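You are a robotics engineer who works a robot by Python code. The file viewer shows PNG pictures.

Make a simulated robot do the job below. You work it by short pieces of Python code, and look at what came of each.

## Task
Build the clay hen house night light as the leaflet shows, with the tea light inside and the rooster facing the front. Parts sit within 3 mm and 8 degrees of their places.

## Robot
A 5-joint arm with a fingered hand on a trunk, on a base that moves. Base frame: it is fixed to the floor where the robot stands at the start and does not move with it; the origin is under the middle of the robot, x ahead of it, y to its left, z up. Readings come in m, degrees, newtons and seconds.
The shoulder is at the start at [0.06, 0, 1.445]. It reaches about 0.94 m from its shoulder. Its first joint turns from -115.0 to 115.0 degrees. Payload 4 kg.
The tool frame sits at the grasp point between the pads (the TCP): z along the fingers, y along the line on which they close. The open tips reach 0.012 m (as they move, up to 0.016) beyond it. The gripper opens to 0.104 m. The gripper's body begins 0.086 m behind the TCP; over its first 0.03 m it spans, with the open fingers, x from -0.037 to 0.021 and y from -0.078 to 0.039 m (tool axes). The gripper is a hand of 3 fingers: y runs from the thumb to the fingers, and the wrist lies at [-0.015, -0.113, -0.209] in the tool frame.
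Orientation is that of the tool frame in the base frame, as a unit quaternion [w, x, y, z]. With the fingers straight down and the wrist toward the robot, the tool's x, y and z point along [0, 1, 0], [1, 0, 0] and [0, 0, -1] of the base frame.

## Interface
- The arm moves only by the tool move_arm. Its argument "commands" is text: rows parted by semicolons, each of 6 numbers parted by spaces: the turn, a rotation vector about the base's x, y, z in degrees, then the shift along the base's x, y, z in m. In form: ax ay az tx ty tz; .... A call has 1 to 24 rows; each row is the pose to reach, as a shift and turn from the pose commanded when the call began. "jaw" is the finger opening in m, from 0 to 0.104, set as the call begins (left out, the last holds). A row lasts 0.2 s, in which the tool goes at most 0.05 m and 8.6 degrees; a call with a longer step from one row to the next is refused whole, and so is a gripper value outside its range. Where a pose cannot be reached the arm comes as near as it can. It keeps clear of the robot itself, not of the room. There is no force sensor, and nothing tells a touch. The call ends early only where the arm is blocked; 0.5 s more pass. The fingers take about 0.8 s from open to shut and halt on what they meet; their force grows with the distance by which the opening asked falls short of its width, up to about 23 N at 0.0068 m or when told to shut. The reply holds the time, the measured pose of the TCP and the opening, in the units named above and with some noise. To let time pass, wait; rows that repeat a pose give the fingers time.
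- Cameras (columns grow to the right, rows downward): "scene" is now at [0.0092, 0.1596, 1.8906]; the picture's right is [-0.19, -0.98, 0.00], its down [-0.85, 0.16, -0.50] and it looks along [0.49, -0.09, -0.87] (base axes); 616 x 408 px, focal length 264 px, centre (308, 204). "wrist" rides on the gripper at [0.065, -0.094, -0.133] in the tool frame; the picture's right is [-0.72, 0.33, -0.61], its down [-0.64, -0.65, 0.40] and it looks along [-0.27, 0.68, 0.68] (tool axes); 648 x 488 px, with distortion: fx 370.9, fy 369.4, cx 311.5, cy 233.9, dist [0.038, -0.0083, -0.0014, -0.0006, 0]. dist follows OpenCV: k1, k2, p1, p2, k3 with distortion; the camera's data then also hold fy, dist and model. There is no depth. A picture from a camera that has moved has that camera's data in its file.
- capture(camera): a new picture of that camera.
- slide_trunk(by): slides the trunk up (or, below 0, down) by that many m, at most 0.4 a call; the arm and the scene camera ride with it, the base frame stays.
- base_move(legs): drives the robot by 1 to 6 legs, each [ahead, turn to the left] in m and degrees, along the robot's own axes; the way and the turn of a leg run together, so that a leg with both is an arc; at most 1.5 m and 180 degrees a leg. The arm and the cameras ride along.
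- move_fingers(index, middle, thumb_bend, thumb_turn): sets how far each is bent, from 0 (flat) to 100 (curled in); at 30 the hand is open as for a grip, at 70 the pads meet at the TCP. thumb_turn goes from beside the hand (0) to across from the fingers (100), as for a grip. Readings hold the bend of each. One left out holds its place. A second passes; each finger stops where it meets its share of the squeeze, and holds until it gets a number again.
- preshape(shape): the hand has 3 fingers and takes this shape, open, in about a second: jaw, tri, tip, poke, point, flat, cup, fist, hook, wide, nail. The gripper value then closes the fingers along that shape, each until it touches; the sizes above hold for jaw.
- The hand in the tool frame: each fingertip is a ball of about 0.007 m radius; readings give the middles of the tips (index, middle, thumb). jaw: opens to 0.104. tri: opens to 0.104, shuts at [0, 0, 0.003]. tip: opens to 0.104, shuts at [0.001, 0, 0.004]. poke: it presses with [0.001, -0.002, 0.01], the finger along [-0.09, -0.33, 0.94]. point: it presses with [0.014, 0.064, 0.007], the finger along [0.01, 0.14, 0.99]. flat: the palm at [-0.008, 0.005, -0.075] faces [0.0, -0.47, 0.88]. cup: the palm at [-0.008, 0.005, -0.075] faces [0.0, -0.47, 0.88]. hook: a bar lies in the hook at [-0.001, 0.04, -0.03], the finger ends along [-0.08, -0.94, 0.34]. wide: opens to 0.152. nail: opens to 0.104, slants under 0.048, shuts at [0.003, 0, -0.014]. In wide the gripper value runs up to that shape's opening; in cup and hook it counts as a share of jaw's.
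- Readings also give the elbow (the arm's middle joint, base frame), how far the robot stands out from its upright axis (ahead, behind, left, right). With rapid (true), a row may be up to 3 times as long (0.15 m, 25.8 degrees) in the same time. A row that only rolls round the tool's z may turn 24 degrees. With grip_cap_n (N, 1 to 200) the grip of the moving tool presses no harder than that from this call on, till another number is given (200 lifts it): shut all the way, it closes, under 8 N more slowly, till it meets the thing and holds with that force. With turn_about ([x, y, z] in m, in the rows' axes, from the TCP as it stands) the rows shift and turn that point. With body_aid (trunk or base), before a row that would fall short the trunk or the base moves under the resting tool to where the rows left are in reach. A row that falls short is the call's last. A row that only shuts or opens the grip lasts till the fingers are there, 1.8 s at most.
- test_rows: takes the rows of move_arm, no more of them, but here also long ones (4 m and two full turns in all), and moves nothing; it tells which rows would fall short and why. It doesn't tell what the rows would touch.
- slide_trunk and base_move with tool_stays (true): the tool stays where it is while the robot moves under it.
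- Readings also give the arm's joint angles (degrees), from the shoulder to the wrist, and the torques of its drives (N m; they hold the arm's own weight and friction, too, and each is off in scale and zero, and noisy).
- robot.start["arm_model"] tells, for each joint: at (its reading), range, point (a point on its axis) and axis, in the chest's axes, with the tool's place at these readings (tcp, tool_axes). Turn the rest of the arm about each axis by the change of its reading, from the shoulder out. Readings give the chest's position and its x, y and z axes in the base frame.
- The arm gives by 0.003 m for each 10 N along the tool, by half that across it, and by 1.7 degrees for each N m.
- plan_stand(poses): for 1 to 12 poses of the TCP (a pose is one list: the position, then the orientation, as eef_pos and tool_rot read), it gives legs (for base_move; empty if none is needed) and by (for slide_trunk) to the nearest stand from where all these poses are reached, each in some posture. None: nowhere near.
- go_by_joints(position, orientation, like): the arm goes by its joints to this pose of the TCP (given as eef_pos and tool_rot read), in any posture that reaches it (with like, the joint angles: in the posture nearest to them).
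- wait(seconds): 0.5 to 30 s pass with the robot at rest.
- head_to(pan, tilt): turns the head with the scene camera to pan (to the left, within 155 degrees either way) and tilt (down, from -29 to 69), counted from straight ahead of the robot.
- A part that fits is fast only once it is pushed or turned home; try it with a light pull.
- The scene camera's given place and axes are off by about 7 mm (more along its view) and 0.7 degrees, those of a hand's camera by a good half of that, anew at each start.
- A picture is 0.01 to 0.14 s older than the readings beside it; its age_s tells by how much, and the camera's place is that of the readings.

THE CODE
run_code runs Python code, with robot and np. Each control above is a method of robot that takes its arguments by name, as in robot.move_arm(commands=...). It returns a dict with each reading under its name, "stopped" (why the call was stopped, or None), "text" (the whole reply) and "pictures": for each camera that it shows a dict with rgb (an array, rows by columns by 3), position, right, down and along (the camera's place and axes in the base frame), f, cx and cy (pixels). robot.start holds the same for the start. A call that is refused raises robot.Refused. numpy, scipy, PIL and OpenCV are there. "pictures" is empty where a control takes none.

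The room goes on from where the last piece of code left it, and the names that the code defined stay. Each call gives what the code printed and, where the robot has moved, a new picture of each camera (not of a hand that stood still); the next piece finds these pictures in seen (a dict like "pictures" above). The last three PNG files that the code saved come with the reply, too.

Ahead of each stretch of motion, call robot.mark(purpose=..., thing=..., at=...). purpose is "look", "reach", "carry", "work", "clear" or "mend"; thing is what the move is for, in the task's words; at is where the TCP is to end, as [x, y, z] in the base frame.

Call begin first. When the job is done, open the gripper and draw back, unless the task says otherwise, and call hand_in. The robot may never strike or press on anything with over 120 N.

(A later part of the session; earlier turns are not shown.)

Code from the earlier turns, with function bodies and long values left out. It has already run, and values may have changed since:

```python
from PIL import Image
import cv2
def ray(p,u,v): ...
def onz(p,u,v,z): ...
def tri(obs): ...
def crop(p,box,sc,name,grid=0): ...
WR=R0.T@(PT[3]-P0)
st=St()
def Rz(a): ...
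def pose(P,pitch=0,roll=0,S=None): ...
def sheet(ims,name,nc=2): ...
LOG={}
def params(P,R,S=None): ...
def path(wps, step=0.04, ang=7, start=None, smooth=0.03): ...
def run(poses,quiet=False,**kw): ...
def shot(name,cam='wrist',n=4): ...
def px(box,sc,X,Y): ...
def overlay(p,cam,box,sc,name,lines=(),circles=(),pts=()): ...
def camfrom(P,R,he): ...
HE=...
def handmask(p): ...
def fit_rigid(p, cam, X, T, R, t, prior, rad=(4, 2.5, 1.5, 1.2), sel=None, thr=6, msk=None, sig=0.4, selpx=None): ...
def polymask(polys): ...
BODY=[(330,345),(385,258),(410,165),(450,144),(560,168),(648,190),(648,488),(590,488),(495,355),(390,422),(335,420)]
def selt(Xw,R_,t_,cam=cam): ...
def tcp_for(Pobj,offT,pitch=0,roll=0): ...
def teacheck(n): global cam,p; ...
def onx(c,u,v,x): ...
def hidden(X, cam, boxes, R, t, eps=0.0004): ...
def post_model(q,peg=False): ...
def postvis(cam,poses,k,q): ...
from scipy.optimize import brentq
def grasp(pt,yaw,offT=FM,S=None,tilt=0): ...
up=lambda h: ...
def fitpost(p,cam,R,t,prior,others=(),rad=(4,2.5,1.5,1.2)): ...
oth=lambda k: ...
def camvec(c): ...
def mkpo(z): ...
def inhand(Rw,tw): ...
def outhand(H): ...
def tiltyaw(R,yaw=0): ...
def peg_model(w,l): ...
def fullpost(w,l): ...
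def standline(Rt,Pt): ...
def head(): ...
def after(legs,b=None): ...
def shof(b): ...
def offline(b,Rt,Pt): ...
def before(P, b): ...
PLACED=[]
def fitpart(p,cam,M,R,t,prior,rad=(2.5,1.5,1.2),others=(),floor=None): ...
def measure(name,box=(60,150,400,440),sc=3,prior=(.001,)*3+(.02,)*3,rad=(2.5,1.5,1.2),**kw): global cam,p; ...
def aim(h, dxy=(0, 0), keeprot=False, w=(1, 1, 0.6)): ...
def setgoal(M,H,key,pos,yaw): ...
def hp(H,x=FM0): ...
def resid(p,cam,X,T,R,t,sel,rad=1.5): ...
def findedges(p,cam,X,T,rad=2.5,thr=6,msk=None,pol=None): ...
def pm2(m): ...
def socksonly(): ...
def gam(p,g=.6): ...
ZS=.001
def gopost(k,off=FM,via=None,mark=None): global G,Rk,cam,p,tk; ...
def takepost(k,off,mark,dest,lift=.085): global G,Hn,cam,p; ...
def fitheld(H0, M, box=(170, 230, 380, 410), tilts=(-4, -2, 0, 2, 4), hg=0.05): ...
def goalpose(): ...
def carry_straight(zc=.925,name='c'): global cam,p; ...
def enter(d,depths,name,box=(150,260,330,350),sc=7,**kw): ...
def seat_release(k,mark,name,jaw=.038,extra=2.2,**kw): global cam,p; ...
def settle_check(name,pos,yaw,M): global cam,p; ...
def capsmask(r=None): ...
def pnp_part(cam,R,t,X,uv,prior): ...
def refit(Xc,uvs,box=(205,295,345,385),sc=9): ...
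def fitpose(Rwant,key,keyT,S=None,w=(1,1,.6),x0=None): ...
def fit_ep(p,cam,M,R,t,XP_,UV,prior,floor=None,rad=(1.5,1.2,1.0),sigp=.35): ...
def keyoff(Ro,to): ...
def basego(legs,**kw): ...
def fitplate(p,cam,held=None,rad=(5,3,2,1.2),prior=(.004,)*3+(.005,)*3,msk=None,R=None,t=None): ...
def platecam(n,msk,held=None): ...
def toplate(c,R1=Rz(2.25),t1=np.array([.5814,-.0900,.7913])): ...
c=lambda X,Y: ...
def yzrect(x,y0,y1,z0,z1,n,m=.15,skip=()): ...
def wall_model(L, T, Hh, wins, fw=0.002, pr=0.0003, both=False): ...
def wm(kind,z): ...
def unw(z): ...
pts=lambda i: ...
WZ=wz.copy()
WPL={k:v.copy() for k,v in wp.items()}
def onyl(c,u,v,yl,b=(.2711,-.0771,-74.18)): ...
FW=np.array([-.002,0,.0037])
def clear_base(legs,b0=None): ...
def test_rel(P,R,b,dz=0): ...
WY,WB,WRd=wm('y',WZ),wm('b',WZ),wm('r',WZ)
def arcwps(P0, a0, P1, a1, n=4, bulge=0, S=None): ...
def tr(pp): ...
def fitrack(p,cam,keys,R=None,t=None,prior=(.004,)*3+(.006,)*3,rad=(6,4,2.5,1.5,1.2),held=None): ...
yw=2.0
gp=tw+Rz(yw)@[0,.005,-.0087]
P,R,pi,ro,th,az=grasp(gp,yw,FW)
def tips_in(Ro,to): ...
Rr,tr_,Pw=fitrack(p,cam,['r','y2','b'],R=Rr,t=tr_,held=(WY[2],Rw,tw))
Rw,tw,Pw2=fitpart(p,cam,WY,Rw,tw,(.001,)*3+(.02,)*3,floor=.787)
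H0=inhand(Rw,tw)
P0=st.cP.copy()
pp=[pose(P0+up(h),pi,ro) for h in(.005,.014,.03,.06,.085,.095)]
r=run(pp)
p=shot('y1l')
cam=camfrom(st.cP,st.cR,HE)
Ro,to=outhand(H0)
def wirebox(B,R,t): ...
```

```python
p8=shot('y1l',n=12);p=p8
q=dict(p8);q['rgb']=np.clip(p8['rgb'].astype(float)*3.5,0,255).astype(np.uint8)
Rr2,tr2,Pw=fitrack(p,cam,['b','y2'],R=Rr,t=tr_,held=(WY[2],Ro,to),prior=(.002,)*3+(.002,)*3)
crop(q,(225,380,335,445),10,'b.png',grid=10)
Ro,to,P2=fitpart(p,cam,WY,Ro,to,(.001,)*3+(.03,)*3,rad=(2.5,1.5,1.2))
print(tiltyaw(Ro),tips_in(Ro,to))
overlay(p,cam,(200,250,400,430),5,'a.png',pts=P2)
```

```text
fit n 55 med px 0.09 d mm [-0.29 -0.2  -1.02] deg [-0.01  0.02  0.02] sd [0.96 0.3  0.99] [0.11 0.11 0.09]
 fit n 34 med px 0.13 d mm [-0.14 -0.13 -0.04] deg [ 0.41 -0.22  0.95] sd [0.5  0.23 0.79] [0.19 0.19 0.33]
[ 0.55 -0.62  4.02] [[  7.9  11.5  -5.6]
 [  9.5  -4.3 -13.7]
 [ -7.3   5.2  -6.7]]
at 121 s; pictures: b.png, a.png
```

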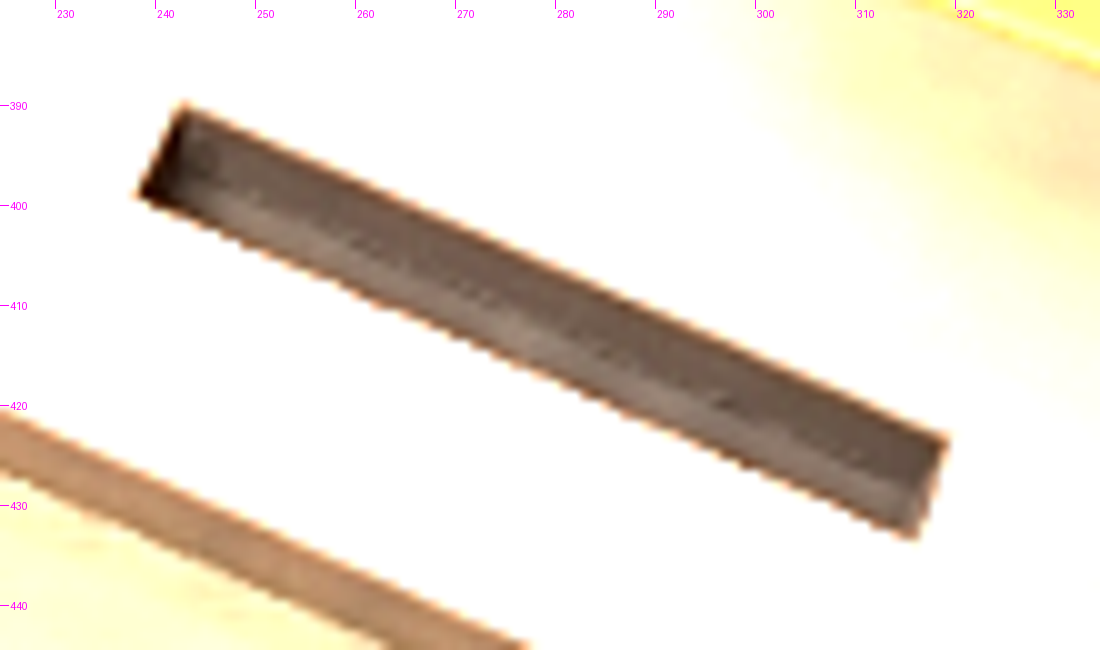

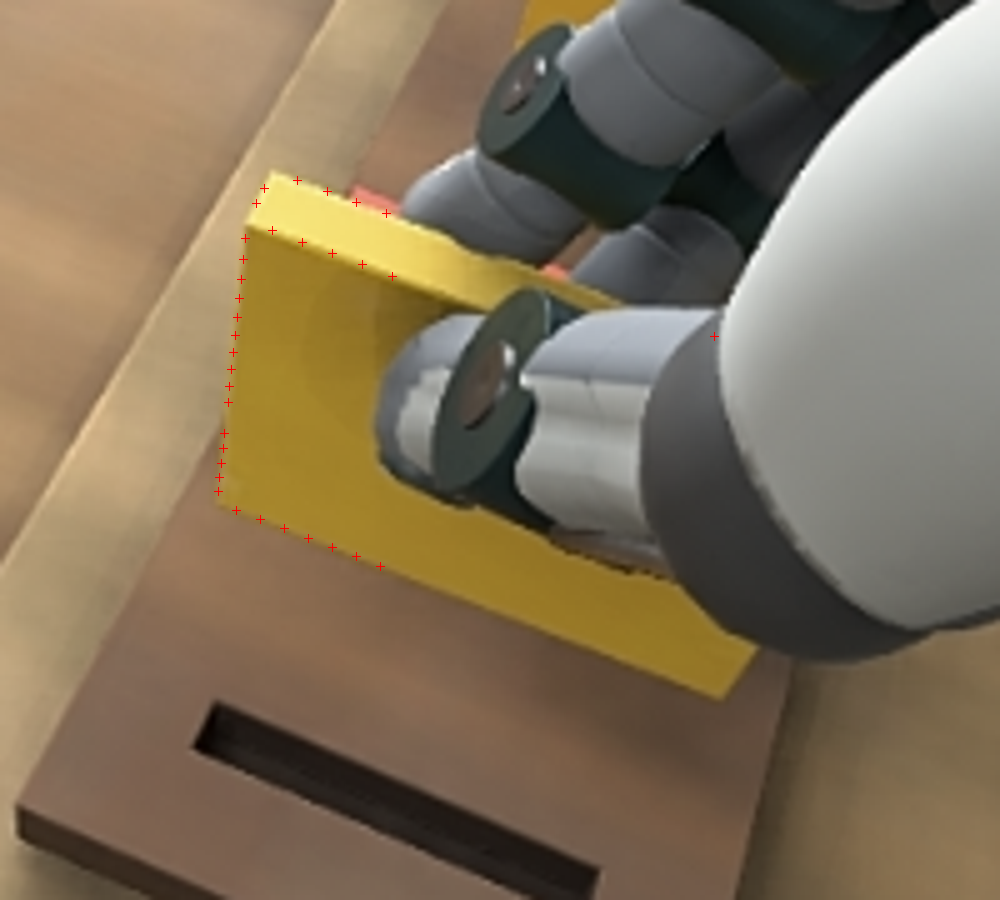

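```python
if 'capsmask0' not in globals(): capsmask0=capsmask
def P5(L,box=(200,250),sc=5): return [(int(round(box[0]+x/sc-.5)),int(round(box[1]+y/sc-.5))) for x,y in L]
SHUT=P5([(1000,625),(935,640),(850,675),(785,672),(695,628),(655,597),(550,557),(487,522),(435,517),(370,478),(363,440),(374,370),(422,316),(466,301),(495,285),(495,272),(445,250),(390,222),(392,200),(412,167),(470,138),(470,85),(540,18),(600,-15),(720,-170),(760,-290),(1080,-420),(1150,-500),(1400,-510),(1400,625)])
MSHUT=polymask([BODY,SHUT])
# BODY polygon was drawn with the thumb open: give back the strip under the thumb
cv2.fillPoly(MSHUT,[np.array(P5([(363,480),(435,520),(487,525),(550,560),(655,600),(695,631),(785,675),(850,678),(935,645),(1000,630),(1000,900),(363,900)]))],1)
st.mask=MSHUT
def capsmask(r=None): return st.mask if st.mask is not None else capsmask0(r)
im=p['rgb'].copy();im[MSHUT==0]//=2;Image.fromarray(im).resize((1296,976)).save('b.png')
for Hh in(.058,.06,.062):
    M_=wall_model(WZ[8],WZ[0],Hh,[(0,*WZ[9:12])],WZ[1],WZ[2])
    R1,t1,P2=fitpart(p,cam,M_,Ro,to,(.002,)*3+(.04,)*3,rad=(2.5,1.5,1.2));print(Hh,tiltyaw(R1),tips_in(R1,t1).ravel())
overlay(p,cam,(200,250,400,430),5,'a.png',pts=P2)
bx=(225,380,335,445)
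zt=tr2[2]+WPL['y1'][2]-.0489
sl=[onz(p8|cam,*px(bx,10,X,Y),zt) for X,Y in[(182,103),(137,193),(947,440),(917,541)]]
sl=np.array(sl);print(((sl-(tr2+Rr2@WPL['y1'][:3]))@Rr2*1000).round(1))
n_=Rr2[:,0];x0=(sl[0]+sl[2])/2
for X,Y in[(400,272),(600,357),(800,442)]:
    o,d=ray(p8|cam,*px(bx,10,X,Y));Xq=o+d*((x0-o)@n_)/(d@n_);print('depth',(zt-Xq[2])*1000)
```

```text
fit n 50 med px 0.09 d mm [-0.11 -0.04  0.16] deg [-0.31  0.8  -0.15] sd [0.33 0.19 0.52] [0.22 0.15 0.19]
0.058 [0.27 0.19 3.87] [  8.1  11.5  -5.6   9.9  -4.2 -13.7  -7.1   5.3  -7. ]
 fit n 52 med px 0.09 d mm [-0.98 -0.41  1.58] deg [ 0.08 -0.29  0.01] sd [0.29 0.18 0.47] [0.2  0.13 0.18]
0.06 [ 0.62 -0.91  4.02] [  8.8  11.8  -7.3  10.4  -4.  -15.3  -6.3   5.6  -8.3]
 fit n 52 med px 0.10 d mm [-1.8  -0.77  2.92] deg [ 0.43 -1.28  0.14] sd [0.31 0.18 0.49] [0.2  0.13 0.18]
0.062 [ 0.94 -1.91  4.15] [  9.5  12.   -8.9  11.   -3.8 -16.9  -5.6   5.8  -9.6]
[[  3.4  30.8 -48.3]
 [ -3.6  30.9 -48.3]
 [  3.2 -30.5 -48.5]
 [ -3.8 -30.6 -48.5]]
depth 14.966789908534173
depth 14.371538369820636
depth 13.700904254972501
at 121 s; pictures: b.png, a.png
```

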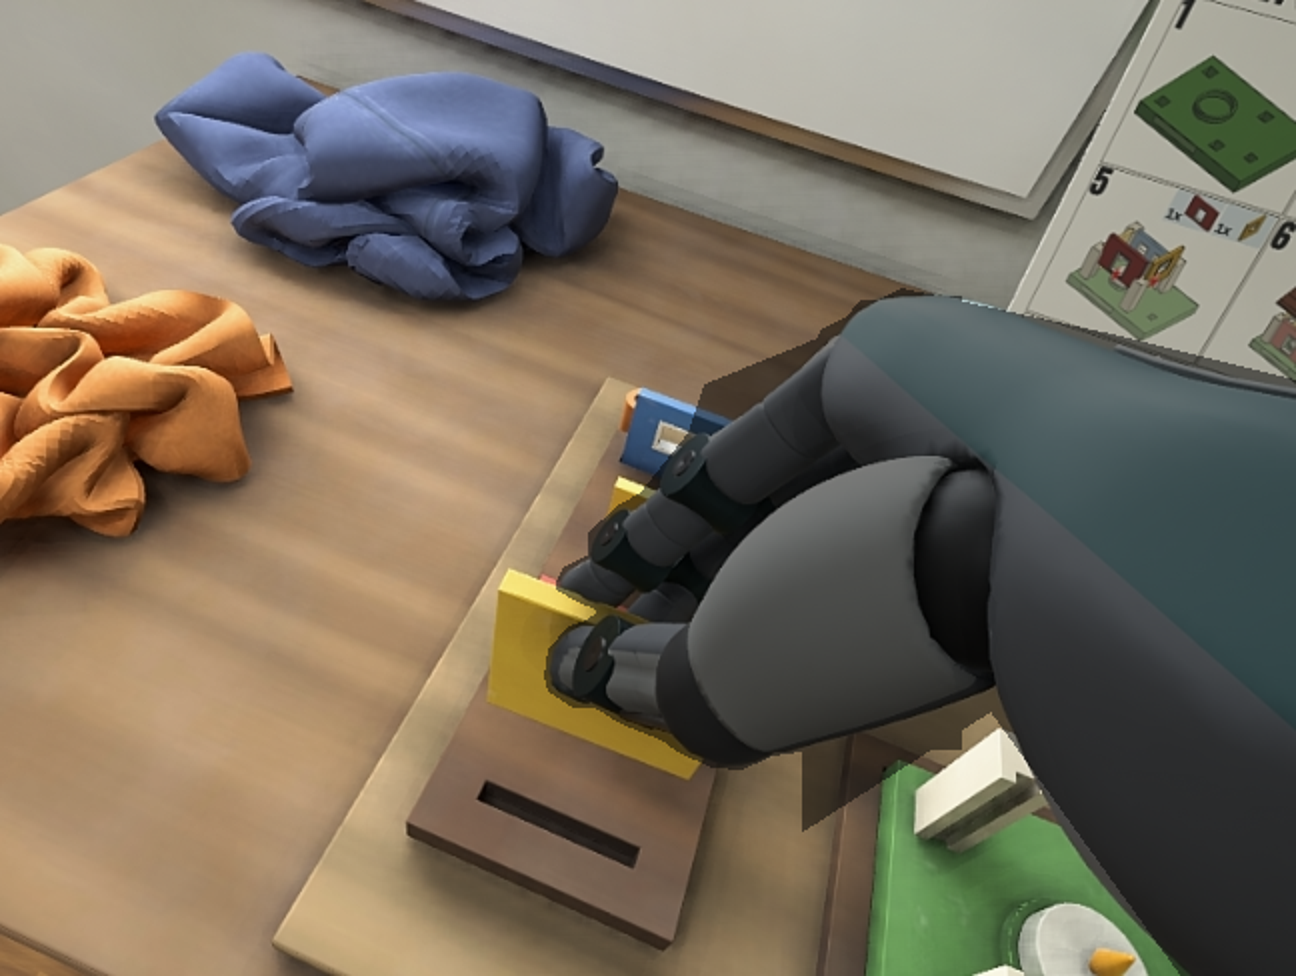

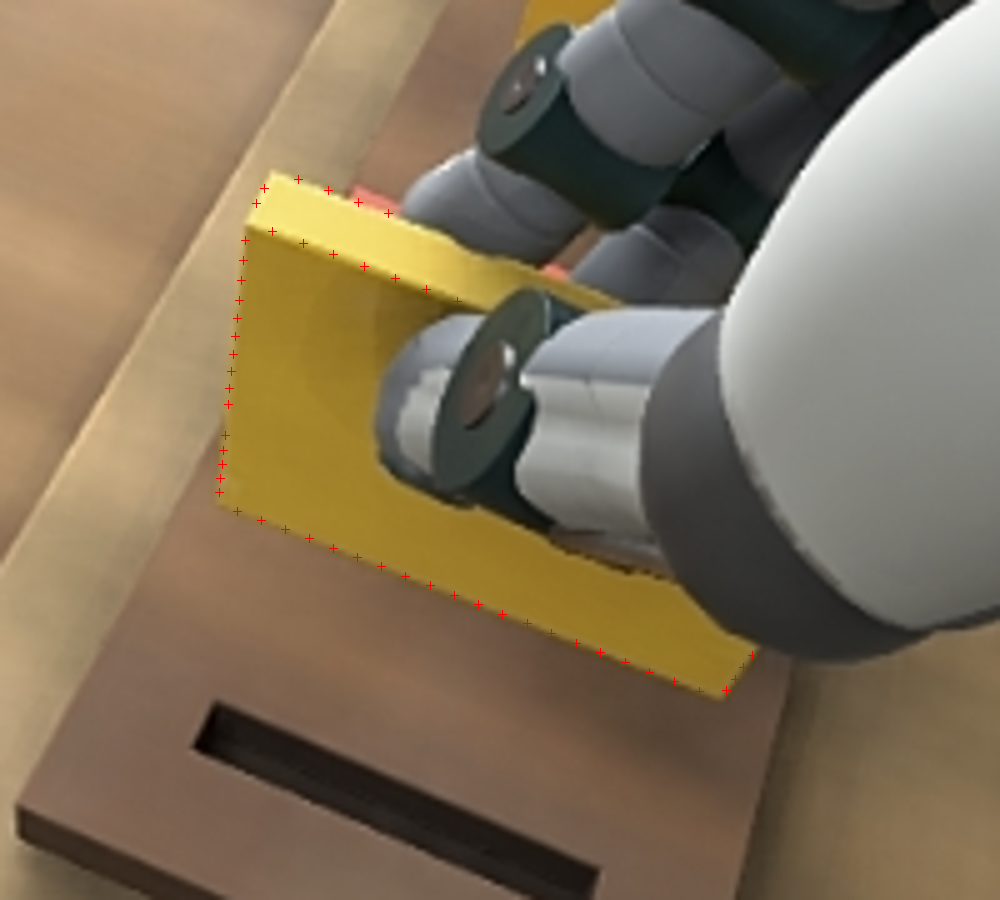

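```python
HW=.0585
def mkwalls(HW):
    T,fw,pr=WZ[:3]
    return dict(y=wall_model(WZ[8],T,HW,[(0,*WZ[9:12])],fw,pr),b=wall_model(WZ[3],T,HW,[(WZ[4],*WZ[5:8]),(-WZ[4],*WZ[5:8])],fw,pr),r=wall_model(WZ[3],T,HW,[(0,*WZ[12:15])],fw,pr))
WM_=mkwalls(HW);WY,WB,WRd=WM_['y'],WM_['b'],WM_['r'];WMOD={'y1':WY,'y2':WY,'b':WB,'r':WRd}
Ro,to,P2=fitpart(p,cam,WY,Ro,to,(.001,)*3+(.04,)*3,rad=(2.5,1.5,1.2));print(tiltyaw(Ro),tips_in(Ro,to).ravel())
for q in PLACED: print((q[4]*1000).round(2),tiltyaw(q[3]),q[2][0])
st.Rp,st.tp=st.Rp0.copy(),st.tp0.copy()
setgoal(WY,inhand(Ro,to),[0,0,-HW],[0,.046,ZS+HW],-90)
Rt,Pt=goalpose();print(standline(Rt,Pt),Pt)
b=after([])
for t in(-15,-20,-23,-25,-27,-30):
    try:a=brentq(lambda a:offline(after([[a,t]],b),Rt,Pt),-1.5,-.2)
    except: continue
    b2=after([[a,t]],b);Wp=Pt+Rt@WR
    print(t,round(a,3),b2.round(3),clear_base([[a,t]],b),np.hypot(*(Wp-shof(b2))[:2]).round(3),(Wp-shof(b2))[2].round(3))
print(st.r['text'][-900:])
```

```text
fit n 51 med px 0.08 d mm [-0.26 -0.1   0.41] deg [-0.24  0.55 -0.12] sd [0.29 0.17 0.45] [0.2  0.13 0.18]
[ 0.34 -0.06  3.89] [  8.2  11.6  -5.9   9.9  -4.1 -14.   -6.9   5.3  -7.2]
[-36.2 -45.4   1. ] [0. 0. 0.] ((np.float64(-0.00885), np.float64(-0.00885), 0), (np.float64(0.00485), np.float64(0.00485), np.float64(0.0618)))
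[ 35.53 -45.77   1.  ] [ 0.  0. 90.] ((np.float64(-0.00885), np.float64(-0.00885), 0), (np.float64(0.00485), np.float64(0.00485), np.float64(0.0618)))
[36.2 45.9  1. ] [  0.   0. 180.] ((np.float64(-0.00885), np.float64(-0.00885), 0), (np.float64(0.00485), np.float64(0.00485), np.float64(0.0618)))
[-36.3  46.1   1. ] [  0.   0. -90.] ((np.float64(-0.00885), np.float64(-0.00885), 0), (np.float64(0.00485), np.float64(0.00485), np.float64(0.0618)))
(array([0.4673, 0.0651, 1.0212]), np.float64(-56.61077436524355), np.float64(45.82044122554615)) [ 0.5836 -0.0476  0.8461]
-15 -0.988 [ -0.019   0.849 -82.356] [0.409 0.361 0.119] 0.868 -0.424
-20 -0.888 [  0.045   0.761 -87.356] [0.388 0.361 0.119] 0.762 -0.424
-23 -0.84 [  0.078   0.717 -90.356] [0.373 0.361 0.119] 0.709 -0.424
-25 -0.811 [  0.097   0.69  -92.356] [0.362 0.361 0.119] 0.677 -0.424
-27 -0.784 [  0.115   0.666 -94.356] [0.349 0.361 0.119] 0.648 -0.424
-30 -0.749 [  0.14    0.632 -97.356] [0.325 0.361 0.119] 0.608 -0.424
time_s: 120.9
eef_pos: [0.5526, 0.0951, 0.9283]
tool_rot: [-0.185, 0.671, 0.696, 0.177]
width: 0.0001
shape: jaw
bend: [68.0, 70.0, 69.0, 100.0]
fingertips: [[0.0062, 0.0057, 0.0052], [-0.0114, 0.008, 0.0046], [-0.0003, -0.0092, 0.003]]
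joint angles: [-102.9, 84.7, 0.0, 120.5, 0.0, -71.1, 43.6]
joint torques: [-0.75, -15.65, -0.05, 1.65, 0.01, -0.88, 0.21]
elbow: [0.5391, 0.038, 1.4409]
joints allow a turn about the tool's z of: [0.0, 0.0]
trunk travel left (down, up): [-0.958, 0.032]
robot x, y, heading: [0.2396, -0.1001, -67.4]
stands out: [0.286, 0.286, 0.408, 0.326]
chest position: [0.2389, -0.1017, 1.4448]
chest axes: [[0.385, -0.9229, 0.0], [0.9229, 0.385, -0.0003], [0.0003, 0.0001, 1.0]]
head pan, tilt: [-10.8, 60.2]
at 121 s; pictures: none, as the robot has not moved
```

```python
from scipy.optimize import fsolve
def standat(Rt,Pt,d,h):
    Wp,az,_=standline(Rt,Pt);s=Wp[:2]-d*np.array([np.cos(np.radians(az)),np.sin(np.radians(az))])
    return np.r_[s-.06*np.array([np.cos(np.radians(h)),np.sin(np.radians(h))]),h]
bA=standat(Rt,Pt,.195,8);print(bA)
for t1 in(0,-15,-25):
    t2=bA[2]-head()-t1
    a1,a2=fsolve(lambda x:after([[x[0],t1],[x[1],t2],[.05,0]])[:2]-bA[:2],[-.4,.2])
    L=[[a1,t1],[a2,t2],[.05,0]];print(np.round(L,3).tolist(),clear_base(L))
pi_,ro_,e,az=params(Pt,Rt,shof(bA));print(pi_,ro_,e,az)
a0=params(st.cP,st.cR)[:2]
Pn=before(np.r_[Pt[:2],.925],bA)
pp=path(arcwps(st.cP,a0,Pn,(pi_,ro_),n=12,bulge=.01)+[(Pn+up(-.08),pi_,ro_)],step=.1,ang=20);print(len(pp),tr(pp))
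```

```text
[0.3005 0.2195 8.    ]
[[-0.457, 0.0], [0.233, 75.356], [0.05, 0.0]] [0.345 0.361 0.119]
[[-0.423, -15.0], [0.171, 90.356], [0.05, 0.0]] [0.345 0.361 0.119]
[[-0.397, -25.0], [0.126, 100.356], [0.05, 0.0]] [0.345 0.361 0.119]
8.81961297867808 43.08507598011985 1.4720980406860575e-14 -56.61077436524356
13 every row is in reach
at 121 s; pictures: scene, wrist
```

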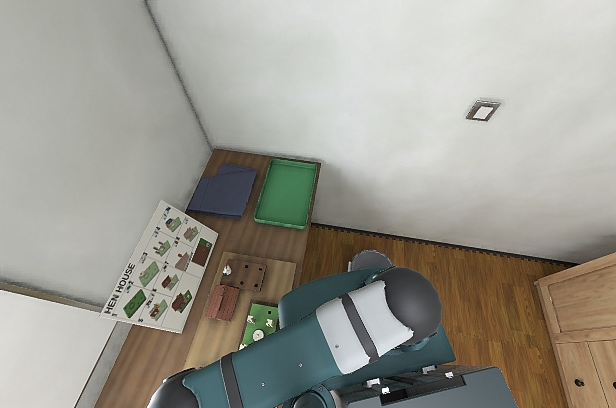

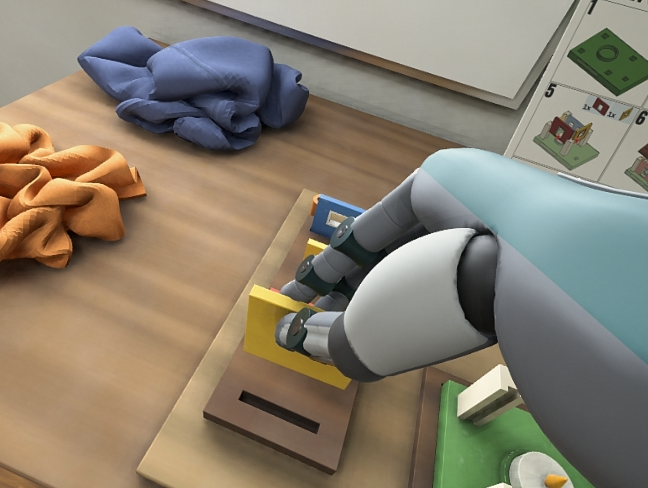

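```python
s0=robot.start['pictures']['scene']
L=[[-.423,-15],[.171,90.356],[.05,0]]
lines=[];hl=[];b=after([])
rel=Rz(-b[2])@(st.cP-np.r_[b[:2],0])
for a,t in L:
    for f in np.linspace(0,1,8):
        q=after([[a*f,t*f]],b);hl.append(np.r_[q[:2],0]+Rz(q[2])@rel)
        if f in(0,1): lines.append([np.r_[q[:2]+.29*np.array([np.cos(u),np.sin(u)]),0] for u in np.linspace(0,6.29,40)])
    b=q
overlay(s0,s0,(0,0,616,408),2,'a.png',lines=lines,pts=hl);print(np.round(hl,2)[::3])
```

```text
[[0.55 0.09 0.92]
 [0.51 0.23 0.92]
 [0.49 0.36 0.92]
 [0.46 0.46 0.92]
 [0.32 0.57 0.92]
 [0.14 0.57 0.92]
 [0.16 0.57 0.92]
 [0.18 0.57 0.92]]
at 121 s; pictures: a.png
```

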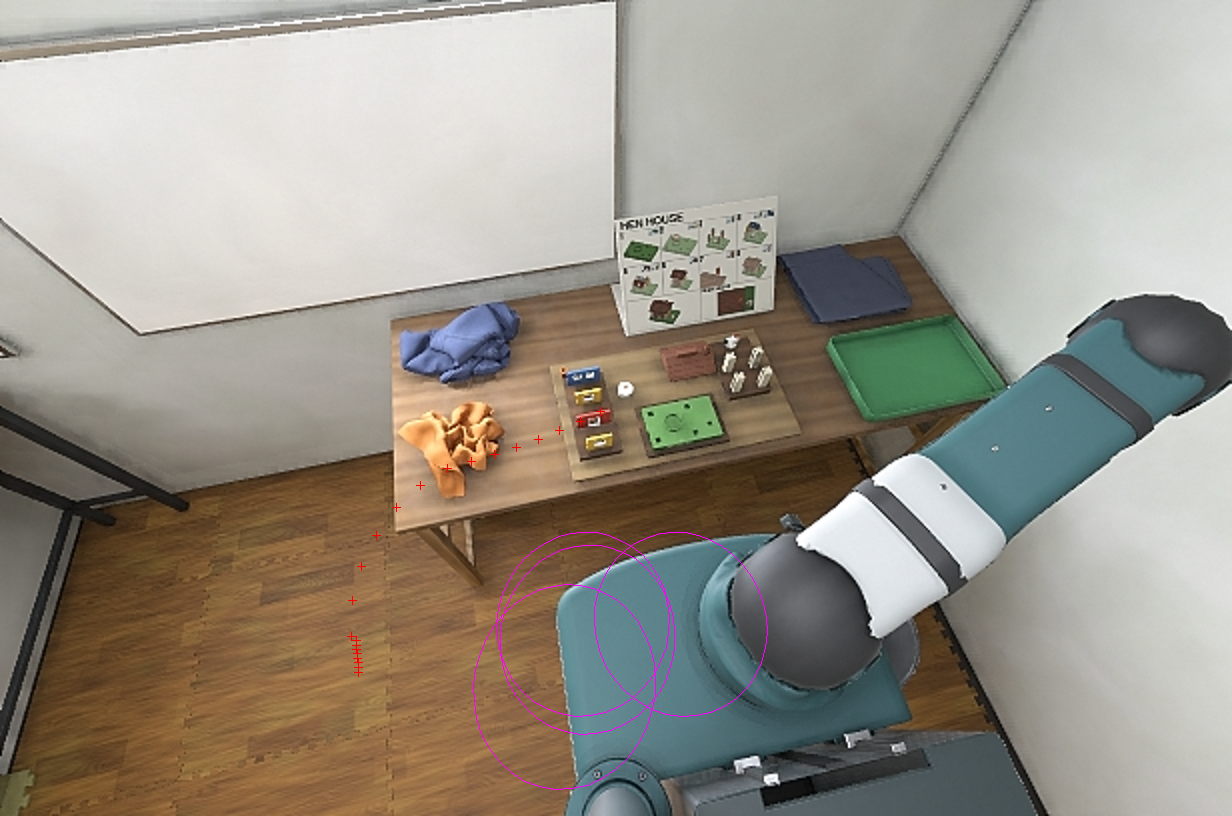

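```python
def wc(n): return LOG[n]|camfrom(LOG[n]['cP'],LOG[n]['cR'],HE)
ims=[]
for n in('y1g','y1l'):
    crop(LOG[n],(0,40,170,290),4,'t.png',grid=20);ims.append(Image.open('t.png').copy())
sheet(ims,'a.png')
print(tri([(wc('y1g'),101,87),(wc('y1l'),131,163)]),tri([(wc('y1g'),50,62),(wc('y1l'),70,145)]))
```

```text
(array([0.7282, 0.3628, 0.7749]), [0.0053328185813117865, 0.0053328185813118715]) (array([0.7203, 0.423 , 0.7804]), [0.004135997760200916, 0.004135997760200795])
at 121 s; pictures: t.png, a.png
```

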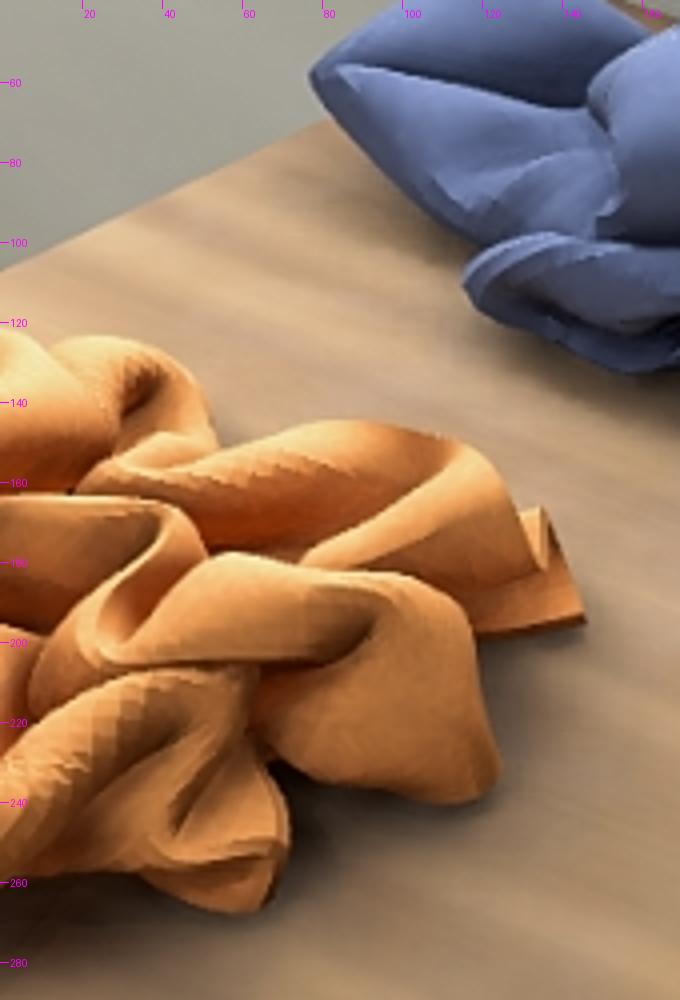

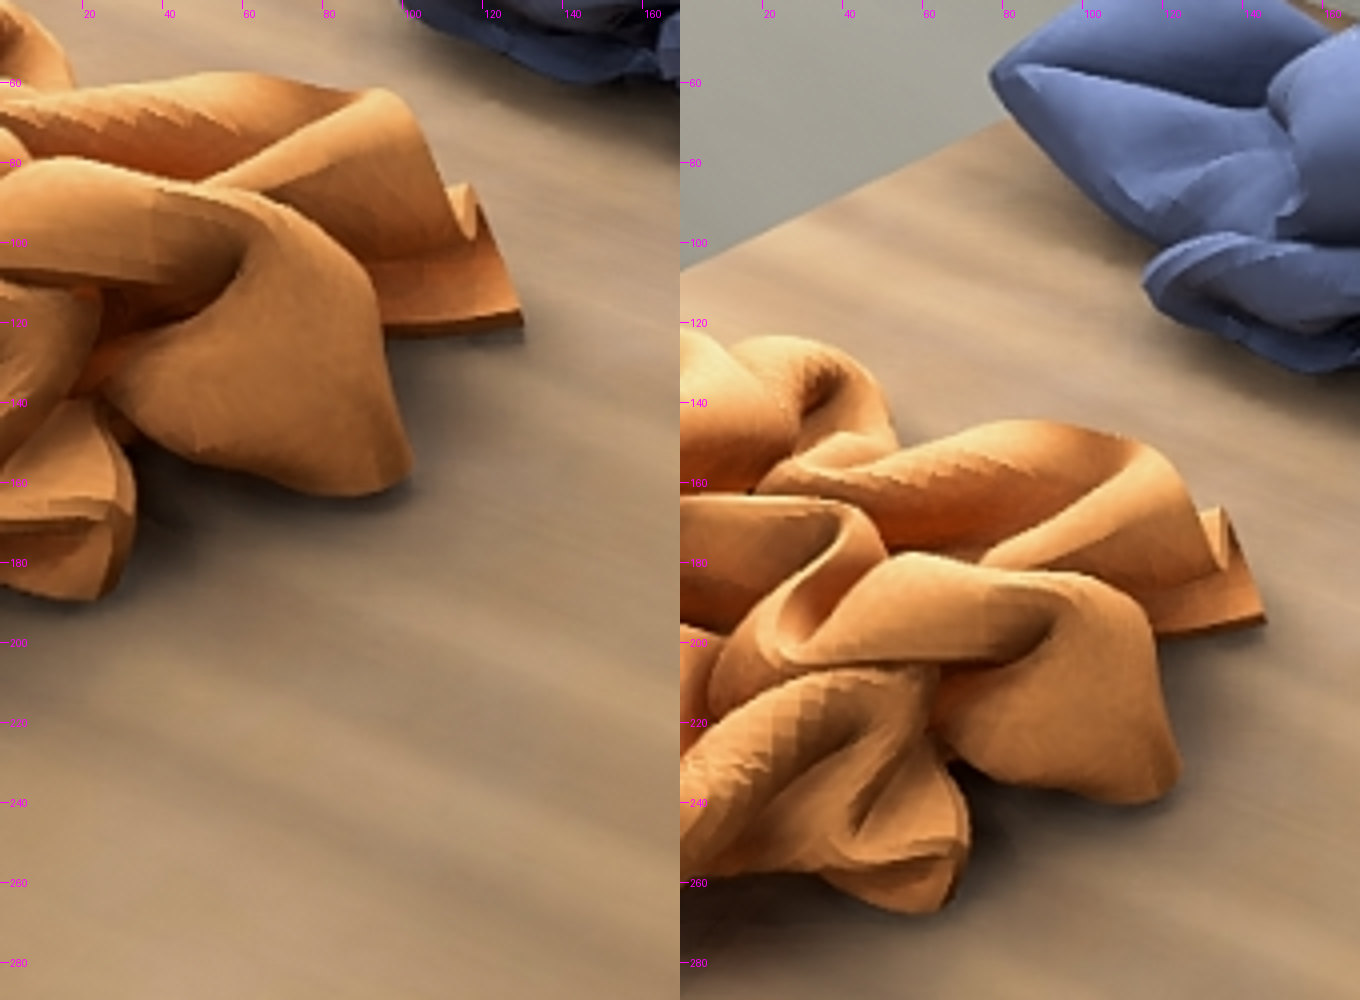

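```python
r=basego([[-.423,-15],[.171,90.356]])
p=shot('y1m');cam=camfrom(st.cP,st.cR,HE)
Ro,to,P2=fitpart(p,cam,WY,*outhand(st.H),(.001,)*3+(.03,)*3);st.H=inhand(Ro,to);print(tips_in(Ro,to).ravel())
Rt,Pt=goalpose();a=brentq(lambda a:offline(after([[a,0]]),Rt,Pt),-.8,.8);b=after([[a,0]]);print('leg',a,b,clear_base([[a,0]]),standline(Rt,Pt))
```

```text
stopped None False chest [0.2534 0.2054 1.4449] 7.21 sh [0.3129 0.2129 1.4449]
t 127.2 P [0.1485 0.5595 0.9279] err mm [-1.5056 -0.966   4.0249] rot [-0.05 -0.28  0.4 ] w 0.0001 q [-102.9   84.6  120.5  -71.    43.2] chest 1.4449
 fit n 52 med px 0.13 d mm [-0.73  0.4   0.12] deg [-0.17 -0.   -0.21] sd [0.11 0.31 0.45] [0.16 0.17 0.18]
[  8.5  10.9  -5.7   9.3  -5.6 -13.   -6.7   6.2  -6.4]
leg 0.05127009829309914 [0.3043 0.2118 7.2096] [0.35  0.662 0.201] (array([0.4659, 0.0653, 1.0207]), np.float64(-56.45158593677105), np.float64(45.98131226770597))
at 127 s; pictures: scene, wrist
```

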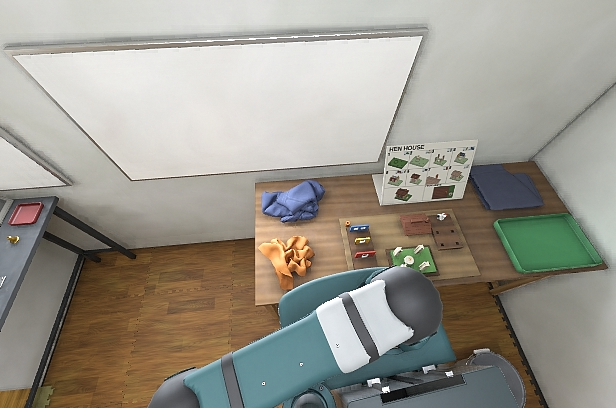

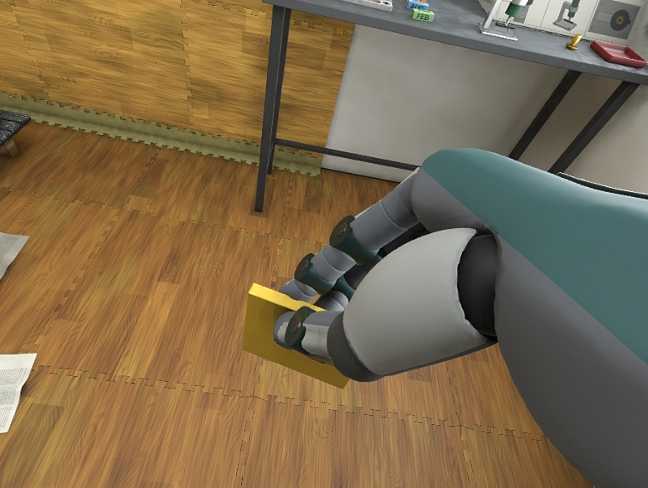

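```python
print(st.r['fingertips'],st.r['bend'])
pi,ro,e,az=params(Pt,Rt,shof(b));a0=params(st.cP,st.cR)[:2]
Pn=before(np.r_[Pt[:2],.925],b)
pp=path(arcwps(st.cP,a0,Pn,(pi,ro),n=16,bulge=.01),step=.049,ang=8.3);print(len(pp),tr(pp))
r=run(pp);print(r['fingertips'],r['bend'])
p=shot('y1n');cam=camfrom(st.cP,st.cR,HE)
Ro,to,P2=fitpart(p,cam,WY,*outhand(st.H),(.001,)*3+(.03,)*3);st.H=inhand(Ro,to);print(tips_in(Ro,to).ravel())
Rp,tp,P1=fitplate(p,cam,(WY[2],Ro,to),R=st.Rp0,t=st.tp0-(st.P-st.cP));print(tp,tiltyaw(Rp),tp+st.P-st.cP)
overlay(p,cam,(60,60,460,488),3,'a.png',pts=np.vstack([P1,P2]))
```

```text
[[0.0064, 0.0063, 0.005], [-0.0115, 0.0076, 0.0033], [0.0016, -0.0088, 0.003]] [69.0, 70.0, 69.0, 100.0]
23 every row is in reach
t 132.4 P [ 0.5316 -0.0546  0.9288] err mm [-0.3363 -0.7755  3.8   ] rot [-0.36  0.41  0.23] w 0.0001 q [ 63.8  87.5 124.8 -78.4  42.3] chest 1.4455
[[0.0054, 0.0053, 0.0044], [-0.0108, 0.0065, 0.0034], [0.0003, -0.0091, 0.0029]] [70.0, 70.0, 70.0, 100.0]
 fit n 52 med px 0.12 d mm [ 0.04 -0.21 -0.41] deg [-0.03  0.04  0.06] sd [0.16 0.29 0.45] [0.14 0.19 0.18]
[  7.3   9.7  -5.3   8.   -4.9 -12.4  -7.3   5.   -6.5]
 fit n 338 med px 0.19 d mm [-0.14  0.21  0.24] deg [ 0.07  0.03 -0.02] sd [0.05 0.06 0.13] [0.04 0.05 0.03]
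  plate moved [1.25 2.38 0.77] [ 0.31 -0.3  -0.21]
[ 0.5831 -0.0883  0.788 ] [ 0.31 -0.3   2.04] [ 0.5828 -0.0891  0.7918]
at 132 s; pictures: scene, wrist, a.png
```

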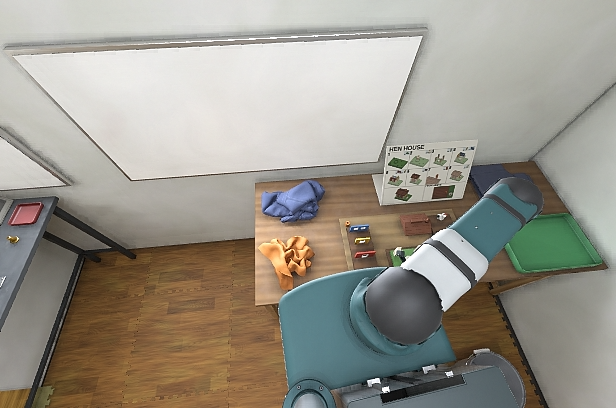

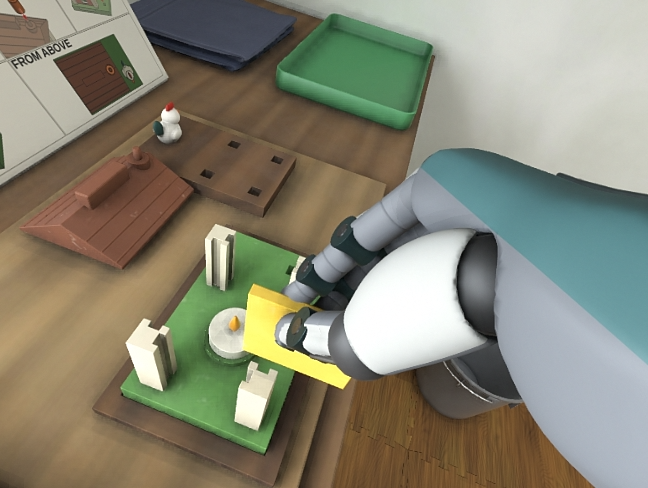

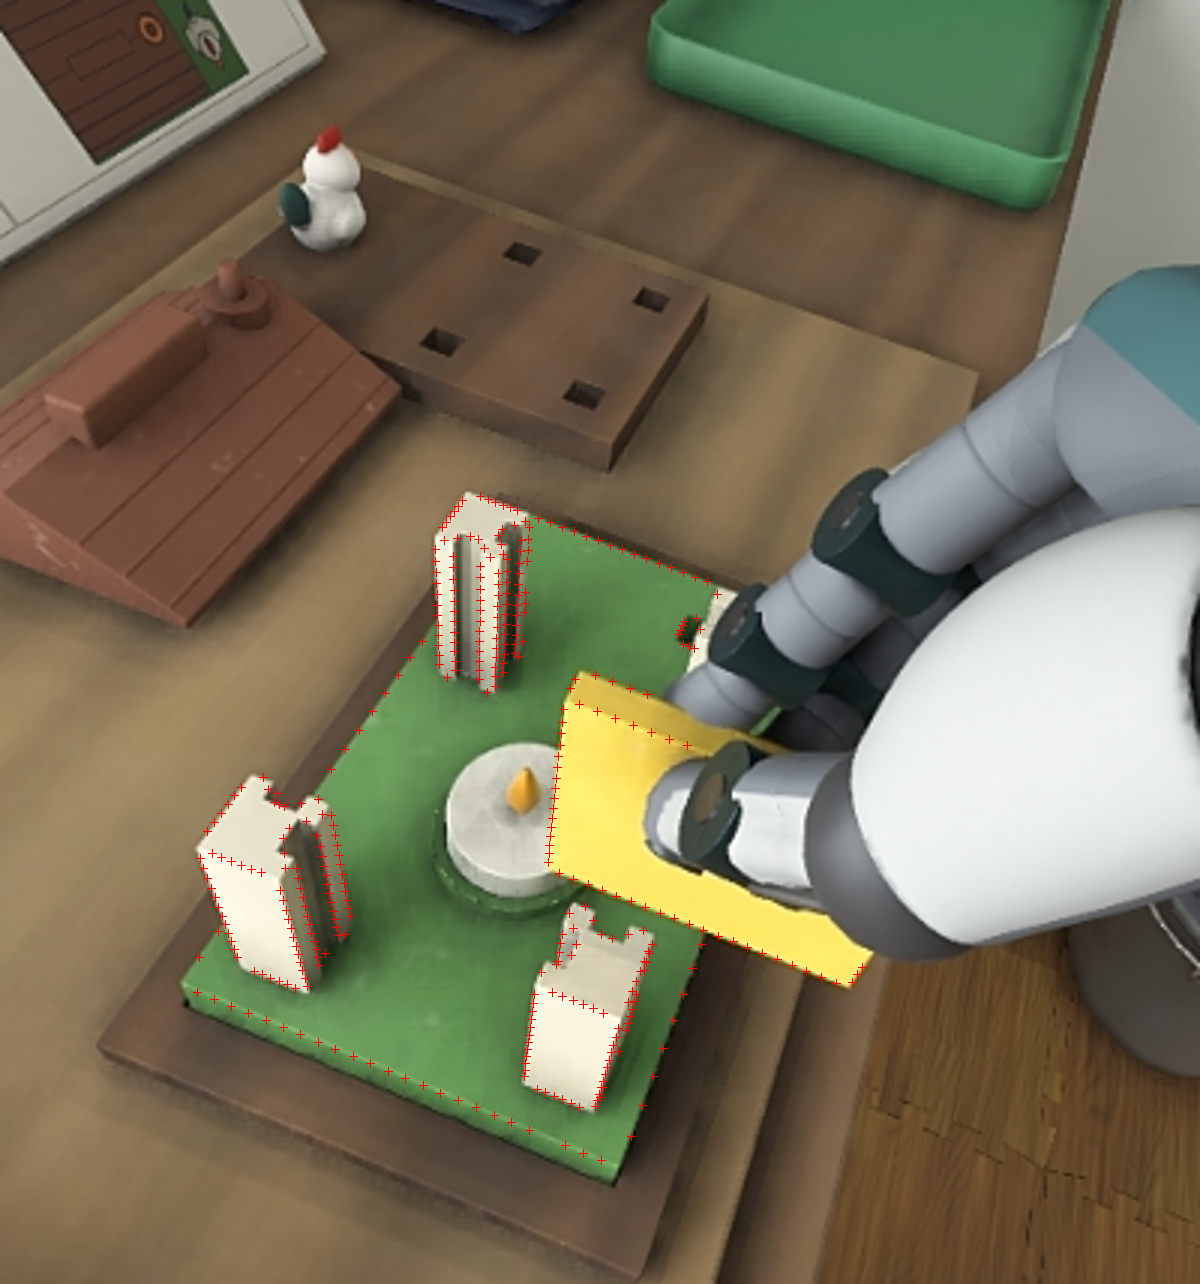

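```python
st.Rp,st.tp=Rp,tp
Rt,Pt=goalpose();a=brentq(lambda a:offline(after([[a,0]]),Rt,Pt),-.8,.8);print('leg',a,clear_base([[a,0]]))
basego([[a,0]]);print('off line',offline(after([]),Rt,Pt))
st.x0=None
k=measure('y1a',box=(120,180,400,460),sc=4)
P,pi,ro=aim(.0618+.006)
```

```text
leg 0.05375805736728634 [0.35  0.661 0.198]
stopped None False chest [0.307  0.2116 1.445 ] 7.22 sh [0.3665 0.2191 1.445 ]
t 133.8 P [ 0.5846 -0.0475  0.9292] err mm [-0.4874 -1.9307  4.2   ] rot [-0.27  0.41  0.36] w 0.0001 q [ 63.9  87.2 124.9 -78.1  42.3] chest 1.445
off line 0.000618902262650628
 fit n 258 med px 0.24 d mm [-0.    0.09 -0.12] deg [ 0.1  -0.01  0.01] sd [0.05 0.06 0.16] [0.06 0.06 0.04]
  plate moved [ 0.82  1.82 -1.17] [-0.03 -0.12  0.33]
 fit n 51 med px 0.10 d mm [-0.01  0.01  0.02] deg [-0.   -0.06 -0.  ] sd [0.16 0.28 0.44] [0.14 0.18 0.18]
y1a key off mm [ 0.5  -3.   82.63] turn [-0.31  0.41 -0.  ]
 aim [ 0.5842 -0.0428  0.9102] 8.94 43.64 left [-0.04  0.05 -0.14]
at 134 s; pictures: scene, wrist, a.png
```

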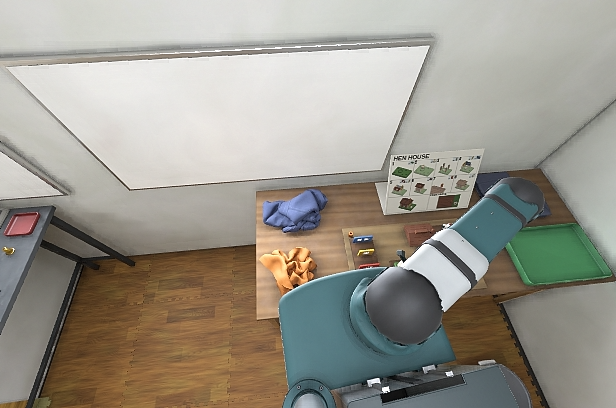

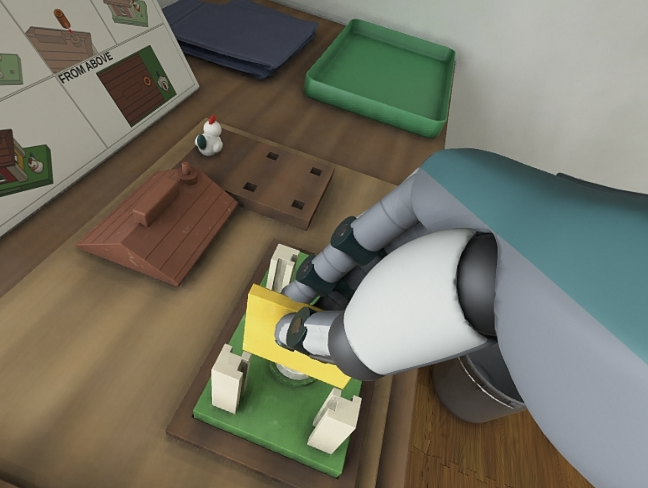

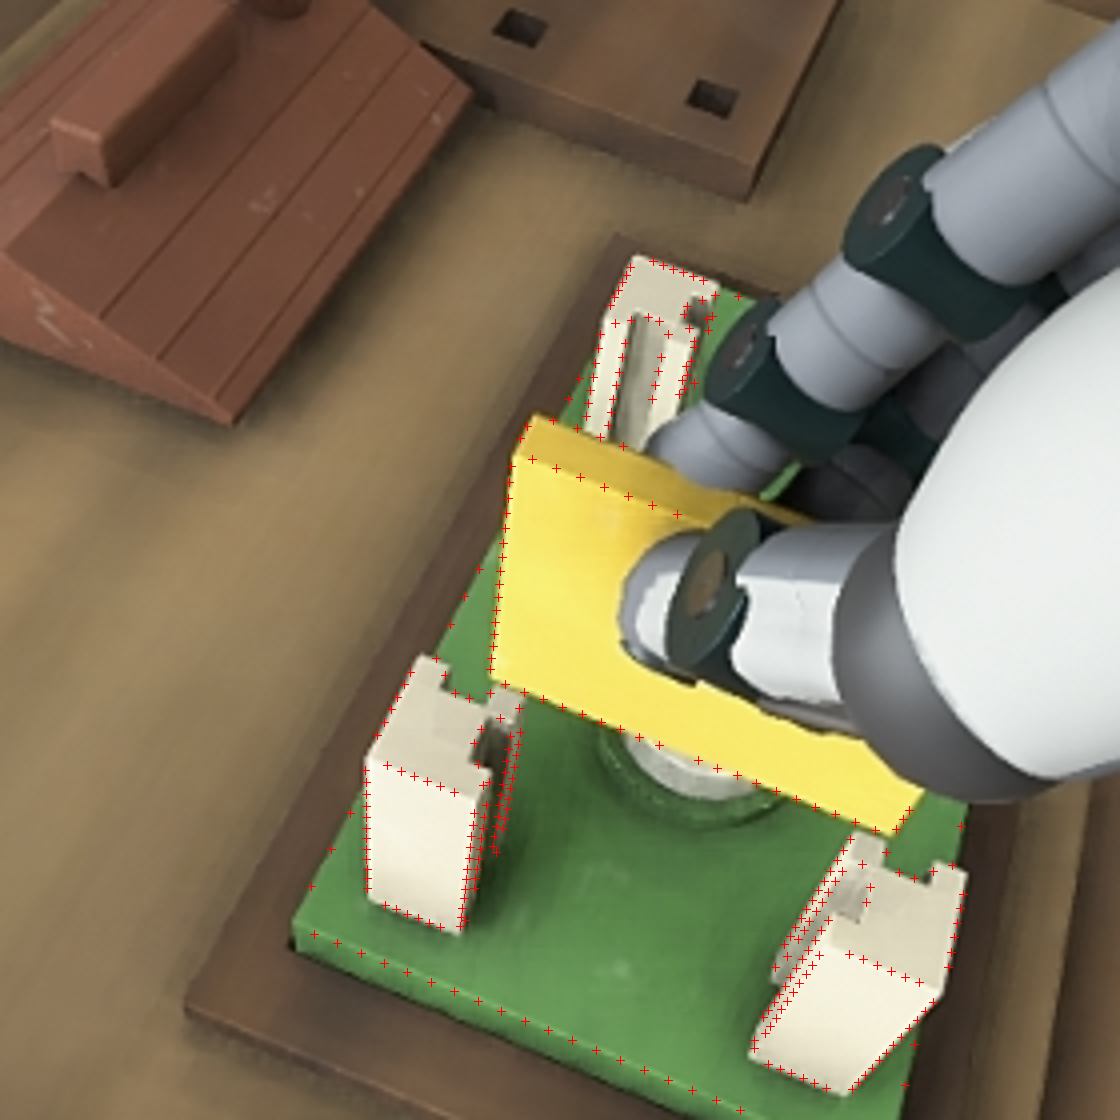

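```python
PT=.0618
P,pi,ro=aim(PT+.0035)
run([pose(P+up(.008),pi,ro),pose(P+up(.002),pi,ro),pose(P,pi,ro)])
k=measure('y1b',box=(200,270,380,430),sc=6)
crop(p,(200,270,380,430),6,'b.png')
```

```text
aim [ 0.5842 -0.0428  0.9077] 8.94 43.64 left [-0.04  0.04 -0.14]
t 134.9 P [ 0.5848 -0.0447  0.9114] err mm [ 0.5516 -1.9214  3.7046] rot [-0.5   0.66  0.28] w 0.0001 q [ 63.7  90.3 122.  -78.2  42.5] chest 1.445
 fit n 254 med px 0.21 d mm [-0.    0.1  -0.03] deg [ 0.08 -0.03 -0.  ] sd [0.05 0.07 0.14] [0.06 0.06 0.03]
  plate moved [-0.83  0.11  0.26] [ 0.17 -0.35 -0.26]
 fit n 52 med px 0.10 d mm [ 0.1  -0.31 -0.43] deg [ 0.11 -0.02  0.12] sd [0.16 0.29 0.46] [0.14 0.18 0.18]
y1b key off mm [ 1.14 -0.17 64.47] turn [-0.08  0.38  0.24]
at 135 s; pictures: scene, wrist, a.png, b.png
```

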